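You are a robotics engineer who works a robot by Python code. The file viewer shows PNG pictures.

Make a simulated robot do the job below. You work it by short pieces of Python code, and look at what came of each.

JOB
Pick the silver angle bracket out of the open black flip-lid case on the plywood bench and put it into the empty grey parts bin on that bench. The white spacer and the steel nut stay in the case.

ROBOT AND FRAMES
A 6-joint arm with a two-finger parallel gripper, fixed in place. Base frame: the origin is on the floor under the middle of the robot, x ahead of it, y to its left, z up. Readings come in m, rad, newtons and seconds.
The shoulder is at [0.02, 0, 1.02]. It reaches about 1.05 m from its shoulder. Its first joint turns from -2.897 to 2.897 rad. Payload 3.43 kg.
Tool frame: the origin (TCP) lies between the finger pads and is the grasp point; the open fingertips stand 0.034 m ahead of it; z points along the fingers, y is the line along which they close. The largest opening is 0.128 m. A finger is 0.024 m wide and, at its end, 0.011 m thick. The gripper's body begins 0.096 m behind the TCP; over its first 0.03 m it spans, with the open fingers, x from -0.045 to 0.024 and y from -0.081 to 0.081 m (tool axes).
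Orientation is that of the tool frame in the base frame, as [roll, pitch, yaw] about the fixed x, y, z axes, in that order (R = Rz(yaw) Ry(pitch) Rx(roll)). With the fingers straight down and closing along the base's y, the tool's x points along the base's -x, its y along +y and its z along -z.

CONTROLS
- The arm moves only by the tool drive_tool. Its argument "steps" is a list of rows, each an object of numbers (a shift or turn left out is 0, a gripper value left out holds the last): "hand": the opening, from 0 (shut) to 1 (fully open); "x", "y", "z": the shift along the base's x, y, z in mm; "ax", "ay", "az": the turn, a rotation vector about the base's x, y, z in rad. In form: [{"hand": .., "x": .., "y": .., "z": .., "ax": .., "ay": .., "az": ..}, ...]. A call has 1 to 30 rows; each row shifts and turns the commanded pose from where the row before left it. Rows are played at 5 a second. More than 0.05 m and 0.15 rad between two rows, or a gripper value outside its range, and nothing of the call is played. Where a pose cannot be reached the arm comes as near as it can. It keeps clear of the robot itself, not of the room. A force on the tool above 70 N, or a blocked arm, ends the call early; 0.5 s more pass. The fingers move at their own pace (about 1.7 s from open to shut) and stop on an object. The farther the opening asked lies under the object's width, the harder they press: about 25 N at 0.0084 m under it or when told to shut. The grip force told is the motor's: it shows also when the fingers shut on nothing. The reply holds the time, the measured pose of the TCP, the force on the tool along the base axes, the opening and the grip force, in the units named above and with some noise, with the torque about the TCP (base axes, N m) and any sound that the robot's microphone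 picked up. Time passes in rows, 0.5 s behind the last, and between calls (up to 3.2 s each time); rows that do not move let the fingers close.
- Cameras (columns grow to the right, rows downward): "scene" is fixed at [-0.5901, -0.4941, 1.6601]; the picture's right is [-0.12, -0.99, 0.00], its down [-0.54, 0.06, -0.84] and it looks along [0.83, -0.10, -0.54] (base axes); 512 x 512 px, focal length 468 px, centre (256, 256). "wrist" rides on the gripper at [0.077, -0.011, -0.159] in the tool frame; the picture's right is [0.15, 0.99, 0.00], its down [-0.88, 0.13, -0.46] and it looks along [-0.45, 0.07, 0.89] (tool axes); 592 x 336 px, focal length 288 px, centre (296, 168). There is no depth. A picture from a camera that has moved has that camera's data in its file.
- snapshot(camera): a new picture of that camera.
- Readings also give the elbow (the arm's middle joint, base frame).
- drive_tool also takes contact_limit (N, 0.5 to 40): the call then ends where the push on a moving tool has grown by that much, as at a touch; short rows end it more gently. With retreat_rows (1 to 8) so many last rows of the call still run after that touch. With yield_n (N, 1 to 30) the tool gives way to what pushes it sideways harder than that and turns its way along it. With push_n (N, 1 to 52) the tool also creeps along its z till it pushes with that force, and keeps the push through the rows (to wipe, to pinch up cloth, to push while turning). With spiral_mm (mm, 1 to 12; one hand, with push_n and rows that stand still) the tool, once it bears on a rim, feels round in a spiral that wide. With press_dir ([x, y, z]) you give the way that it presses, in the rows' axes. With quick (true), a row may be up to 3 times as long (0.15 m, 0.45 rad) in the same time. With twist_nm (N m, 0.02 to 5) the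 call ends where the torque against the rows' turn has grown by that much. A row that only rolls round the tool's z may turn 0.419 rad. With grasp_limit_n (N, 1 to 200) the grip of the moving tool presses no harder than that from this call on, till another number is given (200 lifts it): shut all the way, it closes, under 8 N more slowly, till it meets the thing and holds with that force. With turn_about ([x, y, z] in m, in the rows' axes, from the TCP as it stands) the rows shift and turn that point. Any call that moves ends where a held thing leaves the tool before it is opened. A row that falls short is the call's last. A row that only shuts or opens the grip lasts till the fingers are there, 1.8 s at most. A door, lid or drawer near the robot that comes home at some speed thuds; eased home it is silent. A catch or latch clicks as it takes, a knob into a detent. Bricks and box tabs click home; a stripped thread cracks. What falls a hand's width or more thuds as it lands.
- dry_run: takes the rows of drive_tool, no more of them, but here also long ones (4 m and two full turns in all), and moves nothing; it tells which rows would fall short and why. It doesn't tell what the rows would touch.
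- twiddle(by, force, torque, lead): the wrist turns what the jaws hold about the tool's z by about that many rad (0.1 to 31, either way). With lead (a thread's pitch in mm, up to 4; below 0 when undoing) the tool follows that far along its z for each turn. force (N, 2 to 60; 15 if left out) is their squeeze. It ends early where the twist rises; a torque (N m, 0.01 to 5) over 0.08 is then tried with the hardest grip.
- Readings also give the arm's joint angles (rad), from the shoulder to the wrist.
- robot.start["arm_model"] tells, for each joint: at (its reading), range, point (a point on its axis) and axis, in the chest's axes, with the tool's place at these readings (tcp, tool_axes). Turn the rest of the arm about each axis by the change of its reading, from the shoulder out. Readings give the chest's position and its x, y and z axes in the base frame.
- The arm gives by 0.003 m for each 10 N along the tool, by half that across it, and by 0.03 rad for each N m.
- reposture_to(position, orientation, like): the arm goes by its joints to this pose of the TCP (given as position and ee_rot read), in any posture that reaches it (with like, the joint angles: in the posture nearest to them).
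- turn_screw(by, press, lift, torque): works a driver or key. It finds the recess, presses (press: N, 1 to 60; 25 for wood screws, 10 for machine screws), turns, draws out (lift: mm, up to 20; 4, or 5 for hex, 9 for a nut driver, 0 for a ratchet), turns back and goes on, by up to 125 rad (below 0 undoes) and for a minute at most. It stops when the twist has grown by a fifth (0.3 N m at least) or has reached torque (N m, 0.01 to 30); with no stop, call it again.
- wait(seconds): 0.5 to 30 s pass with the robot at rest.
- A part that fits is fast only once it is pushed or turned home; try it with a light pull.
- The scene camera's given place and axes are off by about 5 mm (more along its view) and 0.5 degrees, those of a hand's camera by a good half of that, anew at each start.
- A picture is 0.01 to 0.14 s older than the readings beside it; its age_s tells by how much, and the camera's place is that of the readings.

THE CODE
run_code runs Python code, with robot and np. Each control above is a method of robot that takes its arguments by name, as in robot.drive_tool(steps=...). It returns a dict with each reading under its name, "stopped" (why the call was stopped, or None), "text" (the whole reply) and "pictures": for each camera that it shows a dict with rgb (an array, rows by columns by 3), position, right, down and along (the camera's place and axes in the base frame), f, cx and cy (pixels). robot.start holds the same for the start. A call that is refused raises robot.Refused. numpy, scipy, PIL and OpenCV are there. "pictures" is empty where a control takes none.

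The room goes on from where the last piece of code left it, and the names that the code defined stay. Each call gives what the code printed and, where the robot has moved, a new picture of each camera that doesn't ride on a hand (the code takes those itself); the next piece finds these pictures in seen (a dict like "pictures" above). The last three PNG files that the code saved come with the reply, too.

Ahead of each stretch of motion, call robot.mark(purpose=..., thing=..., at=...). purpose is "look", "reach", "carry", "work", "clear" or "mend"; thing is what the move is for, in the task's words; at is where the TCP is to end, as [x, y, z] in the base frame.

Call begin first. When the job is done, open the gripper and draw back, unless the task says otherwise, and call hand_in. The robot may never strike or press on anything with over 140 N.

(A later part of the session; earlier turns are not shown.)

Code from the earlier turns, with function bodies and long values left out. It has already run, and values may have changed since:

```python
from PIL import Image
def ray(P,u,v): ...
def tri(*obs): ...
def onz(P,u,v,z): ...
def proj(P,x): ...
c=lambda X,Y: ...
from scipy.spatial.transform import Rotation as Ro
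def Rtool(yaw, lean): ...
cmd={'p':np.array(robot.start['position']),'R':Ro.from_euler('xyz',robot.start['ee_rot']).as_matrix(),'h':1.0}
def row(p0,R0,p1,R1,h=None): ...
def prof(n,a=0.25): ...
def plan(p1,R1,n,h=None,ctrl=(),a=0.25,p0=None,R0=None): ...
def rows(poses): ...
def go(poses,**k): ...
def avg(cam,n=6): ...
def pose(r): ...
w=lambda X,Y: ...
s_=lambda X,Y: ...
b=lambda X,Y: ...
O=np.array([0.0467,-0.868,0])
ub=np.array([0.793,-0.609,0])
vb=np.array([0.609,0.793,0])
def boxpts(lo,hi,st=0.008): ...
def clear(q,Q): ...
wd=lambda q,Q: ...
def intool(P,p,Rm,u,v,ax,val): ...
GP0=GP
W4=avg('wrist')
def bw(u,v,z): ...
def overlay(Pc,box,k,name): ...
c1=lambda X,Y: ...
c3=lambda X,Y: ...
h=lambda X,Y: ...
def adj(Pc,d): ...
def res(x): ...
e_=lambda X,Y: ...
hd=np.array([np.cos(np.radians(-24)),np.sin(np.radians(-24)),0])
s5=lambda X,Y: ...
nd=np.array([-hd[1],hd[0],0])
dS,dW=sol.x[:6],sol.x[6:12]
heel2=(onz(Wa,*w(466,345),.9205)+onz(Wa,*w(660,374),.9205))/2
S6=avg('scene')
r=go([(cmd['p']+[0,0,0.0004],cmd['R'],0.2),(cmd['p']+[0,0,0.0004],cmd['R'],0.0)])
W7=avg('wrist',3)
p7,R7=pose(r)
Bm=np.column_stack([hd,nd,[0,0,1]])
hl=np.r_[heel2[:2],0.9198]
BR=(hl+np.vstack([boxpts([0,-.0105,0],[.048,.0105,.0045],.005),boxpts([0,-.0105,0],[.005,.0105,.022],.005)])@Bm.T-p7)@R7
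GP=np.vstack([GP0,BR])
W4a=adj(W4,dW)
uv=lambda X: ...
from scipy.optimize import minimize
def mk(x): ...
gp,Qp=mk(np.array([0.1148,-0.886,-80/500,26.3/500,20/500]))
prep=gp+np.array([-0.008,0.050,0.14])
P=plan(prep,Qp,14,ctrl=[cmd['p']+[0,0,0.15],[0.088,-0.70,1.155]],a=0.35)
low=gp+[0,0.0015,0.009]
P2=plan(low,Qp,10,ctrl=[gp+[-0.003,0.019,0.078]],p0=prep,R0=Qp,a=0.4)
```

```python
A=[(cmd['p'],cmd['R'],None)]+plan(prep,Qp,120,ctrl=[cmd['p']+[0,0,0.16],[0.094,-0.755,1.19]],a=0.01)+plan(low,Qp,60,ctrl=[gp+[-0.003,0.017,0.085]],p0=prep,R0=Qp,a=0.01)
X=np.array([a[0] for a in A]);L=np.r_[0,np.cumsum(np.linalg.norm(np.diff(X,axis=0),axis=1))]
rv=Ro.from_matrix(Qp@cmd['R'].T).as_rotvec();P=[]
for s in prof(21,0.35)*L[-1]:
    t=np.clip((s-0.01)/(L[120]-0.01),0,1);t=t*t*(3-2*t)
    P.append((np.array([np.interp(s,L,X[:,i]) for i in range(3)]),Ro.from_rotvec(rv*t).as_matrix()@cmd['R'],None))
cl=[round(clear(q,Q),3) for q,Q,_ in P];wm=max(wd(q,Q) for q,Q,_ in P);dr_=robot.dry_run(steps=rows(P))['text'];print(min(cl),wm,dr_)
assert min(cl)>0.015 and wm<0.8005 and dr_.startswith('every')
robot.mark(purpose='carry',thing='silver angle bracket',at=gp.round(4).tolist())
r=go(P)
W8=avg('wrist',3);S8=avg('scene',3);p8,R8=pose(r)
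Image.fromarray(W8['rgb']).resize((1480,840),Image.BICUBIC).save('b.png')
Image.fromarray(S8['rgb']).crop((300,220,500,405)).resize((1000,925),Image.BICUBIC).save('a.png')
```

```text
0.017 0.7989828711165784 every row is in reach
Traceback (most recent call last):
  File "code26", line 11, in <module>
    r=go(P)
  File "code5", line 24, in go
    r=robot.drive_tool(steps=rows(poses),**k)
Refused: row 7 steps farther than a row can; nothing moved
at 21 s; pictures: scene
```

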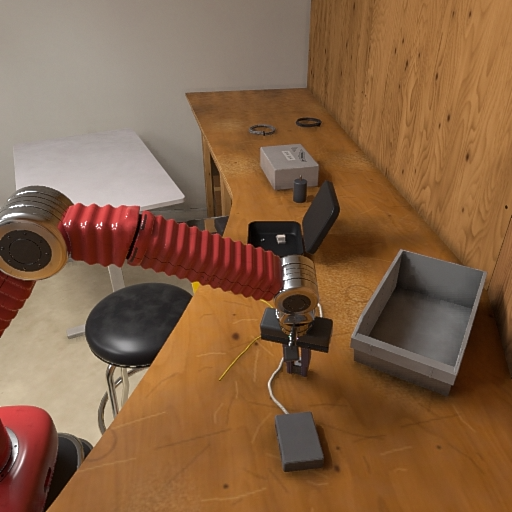

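```python
P=[];pf=np.r_[0,prof(100,0.25)]
for s in prof(24,0.33)*L[-1]:
    t=np.interp((s-0.01)/(L[120]-0.01),np.linspace(0,1,101),pf)
    P.append((np.array([np.interp(s,L,X[:,i]) for i in range(3)]),Ro.from_rotvec(rv*t).as_matrix()@cmd['R'],None))
rw=rows(P);mx=max(np.linalg.norm([a['x'],a['y'],a['z']]) for a in rw);mr=max(np.linalg.norm([a['ax'],a['ay'],a['az']]) for a in rw)
cl=[round(clear(q,Q),3) for q,Q,_ in P];wm=max(wd(q,Q) for q,Q,_ in P);dr_=robot.dry_run(steps=rw)['text'];print(min(cl),wm,dr_,mx,mr)
assert min(cl)>0.015 and wm<0.8005 and dr_.startswith('every') and mr<0.15
robot.mark(purpose='carry',thing='silver angle bracket',at=gp.round(4).tolist())
r=go(P)
W8=avg('wrist',3);S8=avg('scene',3);p8,R8=pose(r)
Image.fromarray(W8['rgb']).resize((1480,840),Image.BICUBIC).save('b.png')
Image.fromarray(S8['rgb']).crop((300,220,500,405)).resize((1000,925),Image.BICUBIC).save('a.png')
```

```text
0.017 0.7989717358275458 every row is in reach 25.133013329635023 0.13172403339513922
time_s: 26.2
position: [0.1167, -0.8831, 0.9722]
ee_rot: [2.981, 0.434, 1.364]
force: [-0.1, 0.2, -0.5]
ft_torque: [-0.01, 0.01, 0.03]
grip_width: 0.0194
grip_force: 25.1
joint angles: [1.47, 1.119, 0.0, 0.449, 0.031, 1.114, 0.265]
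elbow: [0.0615, -0.3715, 1.1554]
joints allow a turn about the tool's z of: [2.618, -3.142]
chest position: [0.0005, -0.0001, 1.0178]
chest axes: [[1.0, 0.0, -0.0001], [0.0, 1.0, 0.0001], [0.0001, -0.0001, 1.0]]
cmd [ 0.1148 -0.8845  0.9721] [2.974 0.429 1.36 ]
at 26 s; pictures: scene, b.png, a.png
```

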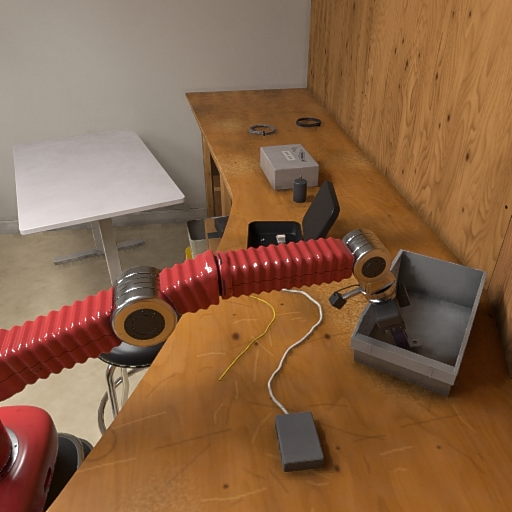

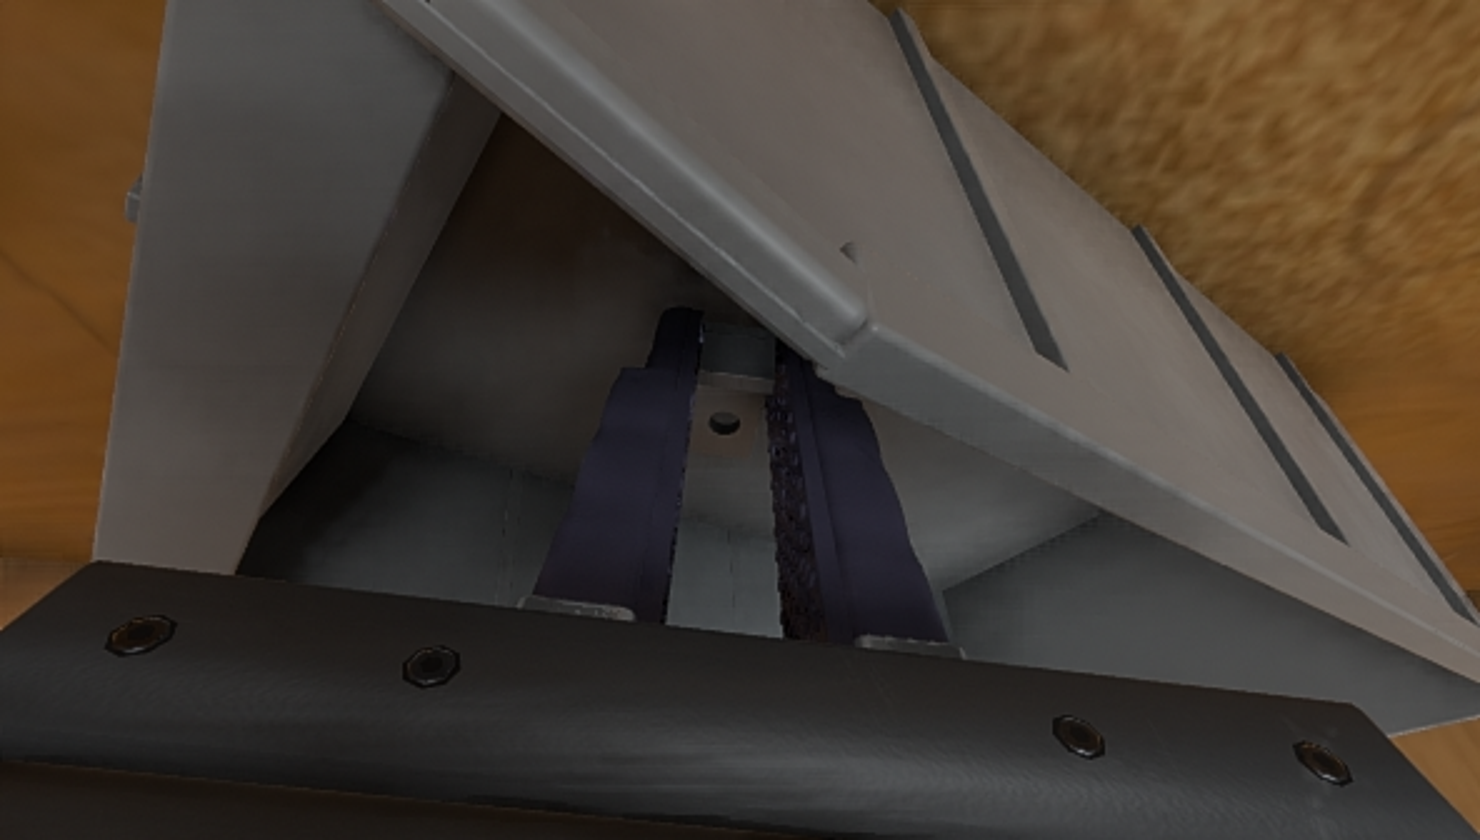

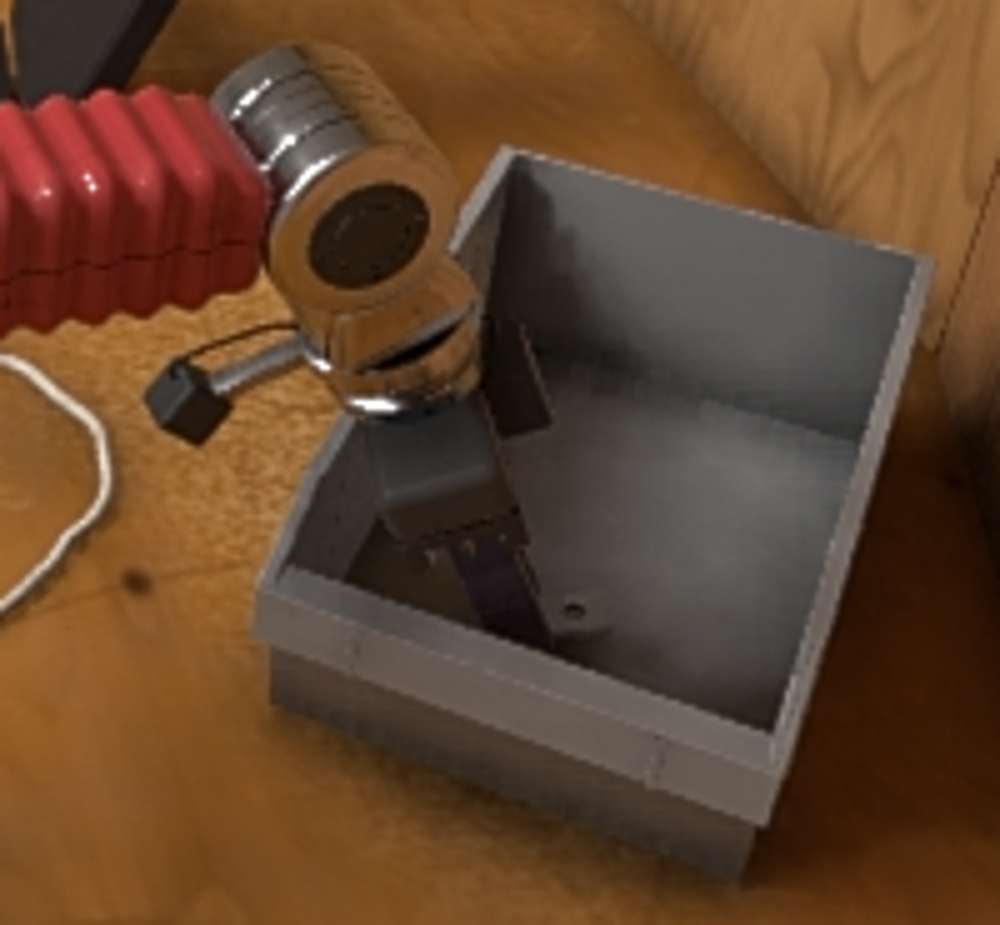

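```python
dz=np.cumsum([2.5,2.5,1.8,1.3,1.1,1.1,1.1,1.1,1.0])/1000
P=[(cmd['p']+[0,-0.13*a,-a],cmd['R'],None) for a in dz]
r=go(P,contact_limit=2.5)
W9=avg('wrist',3);p9,R9=pose(r);print('lowest bracket point',(p9+BR@R9.T)[:,2].min(),'clear',clear(p9,R9))
Image.fromarray(W9['rgb']).resize((1480,840),Image.BICUBIC).save('b.png')
```

```text
time_s: 28.2
position: [0.1151, -0.8845, 0.9605]
ee_rot: [2.981, 0.436, 1.364]
force: [-2.2, 0.1, 1.4]
ft_torque: [0.04, 0.06, 0.02]
grip_width: 0.0194
grip_force: 24.8
joint angles: [1.471, 1.114, 0.0, 0.49, 0.031, 1.079, 0.262]
elbow: [0.0594, -0.3716, 1.1595]
joints allow a turn about the tool's z of: [2.618, -3.142]
chest position: [0.0004, -0.0001, 1.0178]
chest axes: [[1.0, 0.0, 0.0], [0.0, 1.0, 0.0], [0.0, 0.0, 1.0]]
cmd [ 0.1148 -0.8863  0.9586] [2.974 0.429 1.36 ]
lowest bracket point 0.9247049567256813 clear 0.00996181628443812
at 28 s; pictures: scene, b.png
```

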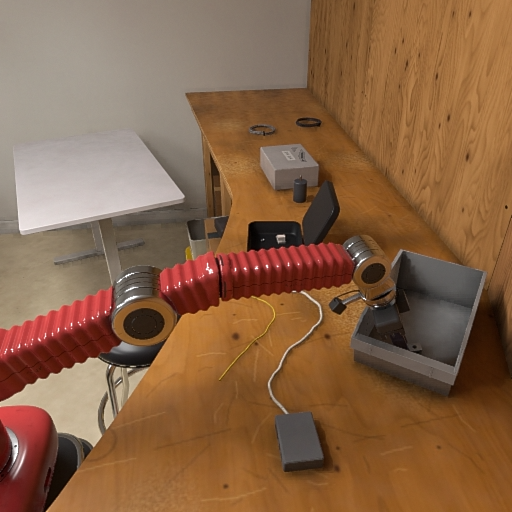

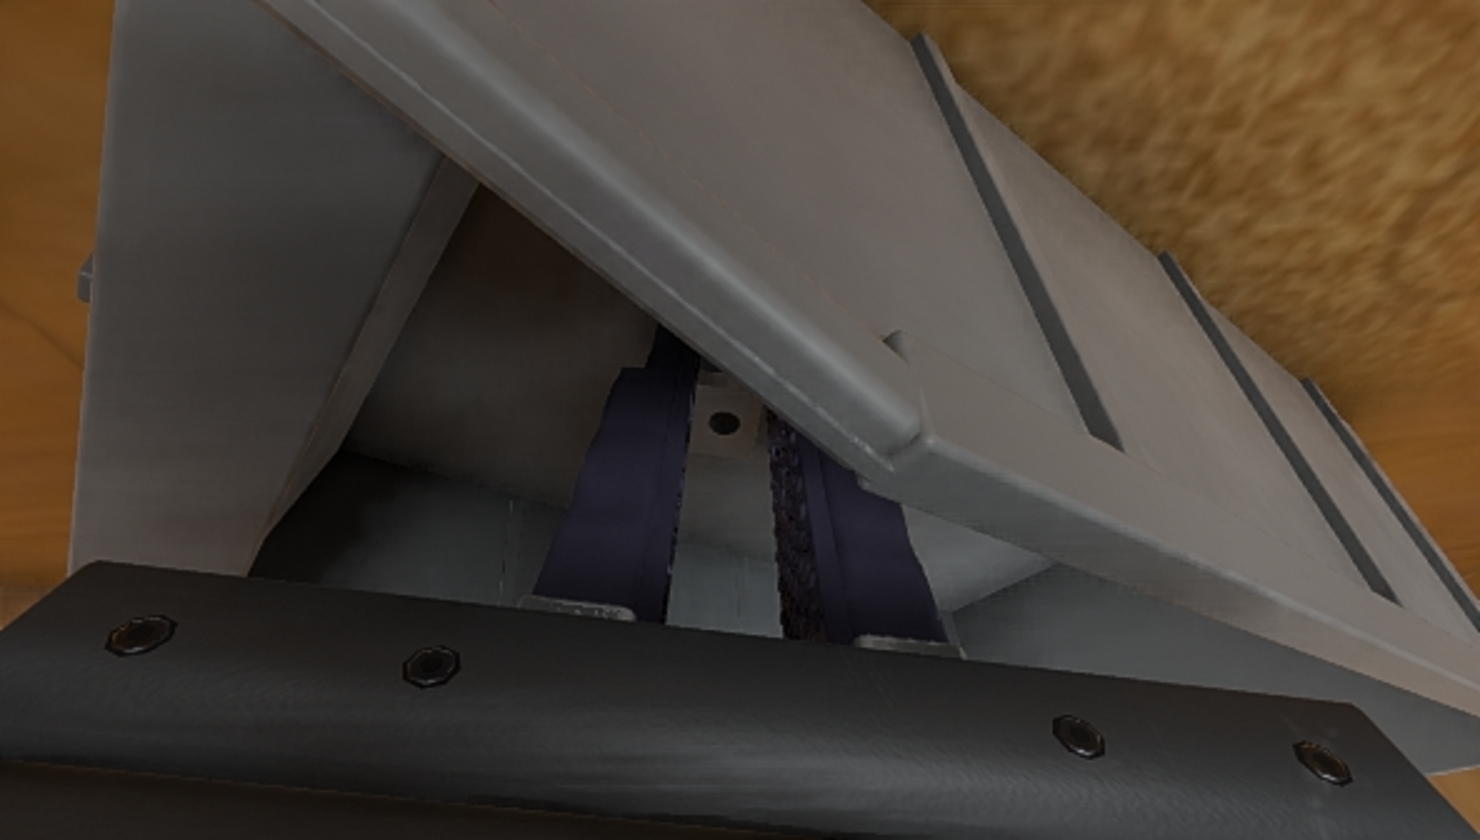

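```python
GP=GP0
end=np.array([0.098,-0.775,1.185]);st=cmd['p']+[0,0.0003,0.003]
P=plan(end,Qp,13,ctrl=[gp+[-0.004,0.028,0.135]],p0=st,R0=Qp,a=0.4)
P=[(q,Q,0.25+0.45*float(np.clip((q[2]-1.10)/0.085,0,1))) for q,Q,_ in P]
P=[(st,Qp,0.25),(st,Qp,0.25),(st,Qp,0.25)]+P
print([(round(float(clear(q,Q)),3),round(float(wd(q,Q)),3)) for q,Q,_ in P]);dr_=robot.dry_run(steps=rows(P))['text'];print(dr_)
assert dr_.startswith('every') and min(clear(q,Q) for q,Q,_ in P)>0.01
robot.mark(purpose='clear',thing='silver angle bracket',at=end.tolist())
r=go(P[:3])
assert r['grip_width']>0.027
r=go(P[3:])
Wf=avg('wrist',3);Sf=avg('scene',6)
Image.fromarray(Wf['rgb']).resize((1480,840),Image.BICUBIC).save('b.png')
Image.fromarray(Sf['rgb']).crop((230,170,500,405)).resize((1080,940),Image.BICUBIC).save('a.png')
Image.fromarray(S6['rgb']).crop((240,205,310,275)).resize((700,700),Image.BICUBIC).save('c.png')
```

```text
[(0.012, 0.798), (0.012, 0.798), (0.012, 0.798), (0.015, 0.798), (0.017, 0.798), (0.021, 0.798), (0.021, 0.797), (0.03, 0.796), (0.023, 0.795), (0.031, 0.793), (0.052, 0.789), (0.07, 0.786), (0.087, 0.781), (0.101, 0.778), (0.11, 0.775), (0.114, 0.774)]
every row is in reach
time_s: 29.1
position: [0.1149, -0.8849, 0.9628]
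ee_rot: [2.972, 0.432, 1.358]
force: [-0.1, 0.6, 0.7]
mean force: [0.21, -0.27, 0.28]
ft_torque: [-0.02, -0.01, 0.02]
grip_width: 0.0324
grip_force: 0.0
joint angles: [1.473, 1.119, 0.0, 0.475, 0.04, 1.086, 0.26]
elbow: [0.0571, -0.3742, 1.1581]
joints allow a turn about the tool's z of: [2.618, -3.142]
chest position: [0.0005, -0.0001, 1.0178]
chest axes: [[1.0, 0.0, -0.0001], [0.0, 1.0, 0.0001], [0.0001, -0.0001, 1.0]]
cmd [ 0.1148 -0.886   0.9616] [2.974 0.429 1.36 ]
time_s: 32.3
position: [0.0991, -0.7723, 1.1845]
ee_rot: [2.98, 0.428, 1.363]
force: [0.4, 1.0, 0.9]
ft_torque: [0.06, 0.04, 0.02]
grip_width: 0.0903
grip_force: 0.1
joint angles: [1.48, 0.66, 0.0, 0.756, 0.035, 1.269, 0.26]
elbow: [0.0463, -0.275, 1.3108]
joints allow a turn about the tool's z of: [2.618, -3.142]
chest position: [0.0005, -0.0001, 1.0178]
chest axes: [[1.0, 0.0, -0.0001], [0.0, 1.0, 0.0001], [0.0001, -0.0001, 1.0]]
cmd [ 0.098 -0.775  1.185] [2.974 0.429 1.36 ]
at 32 s; pictures: scene, b.png, a.png, c.png
```

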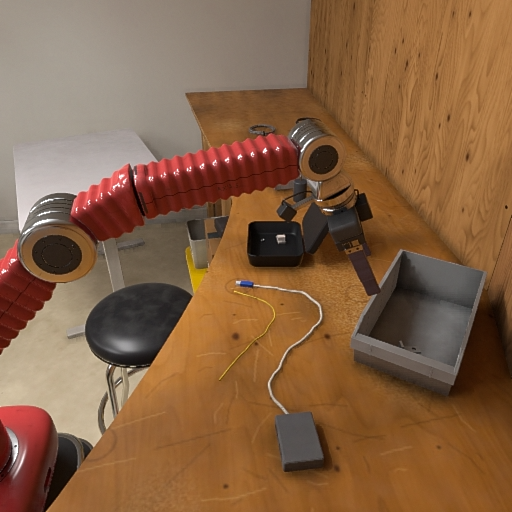

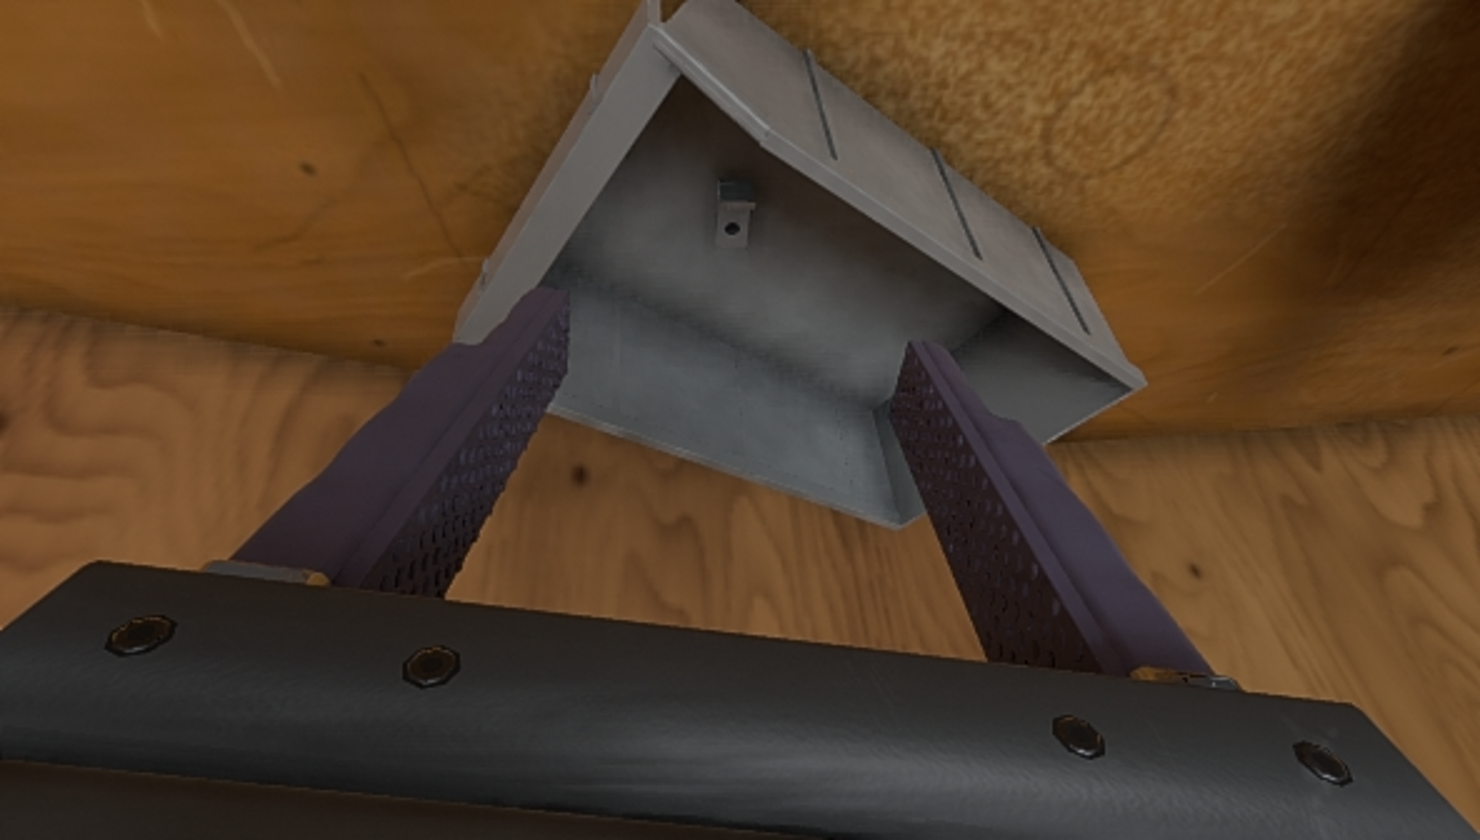

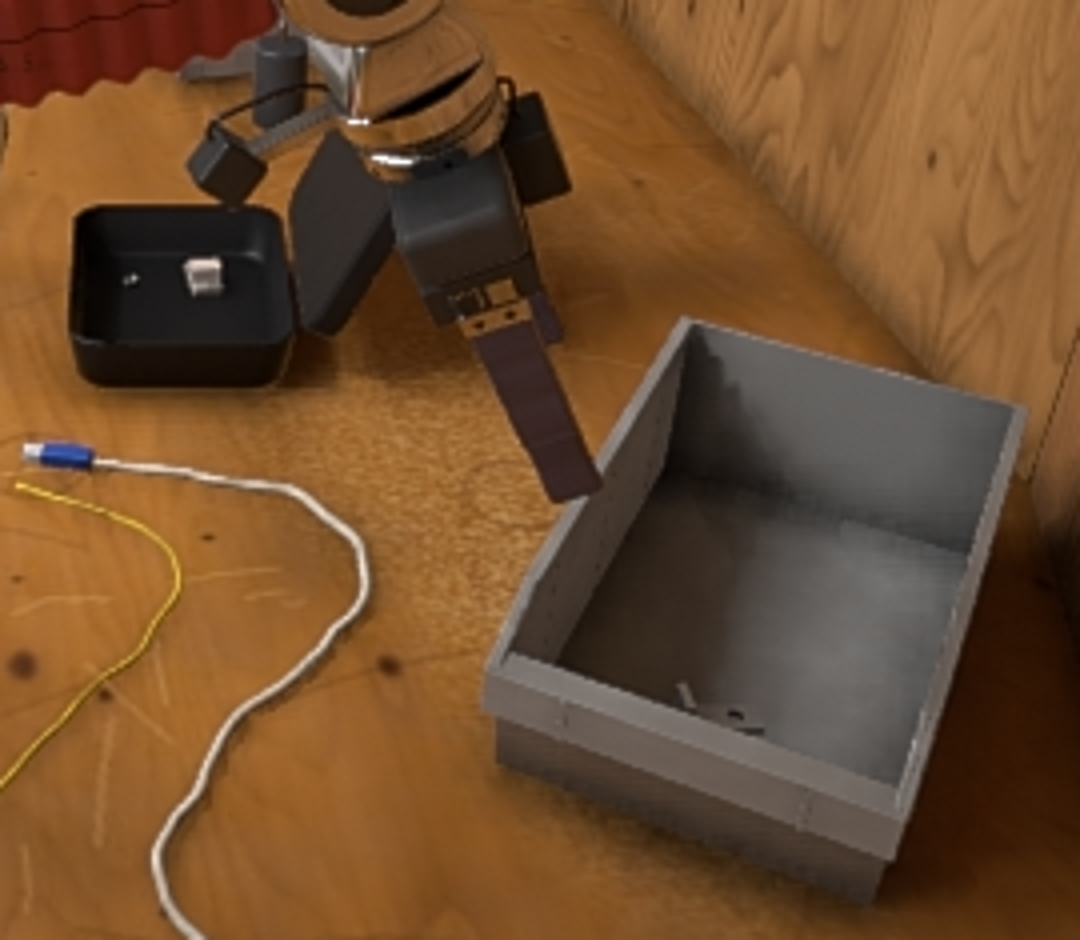

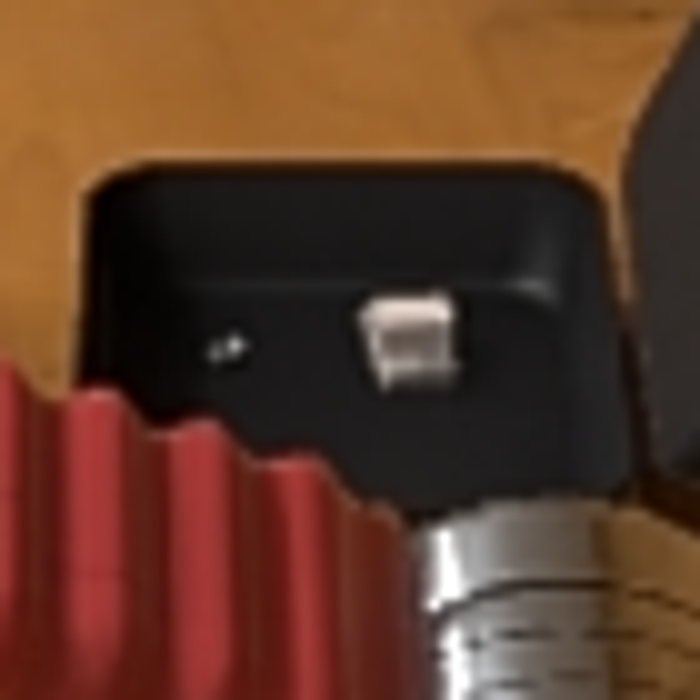

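Request:
hand_in()

```text
Handed in.
```

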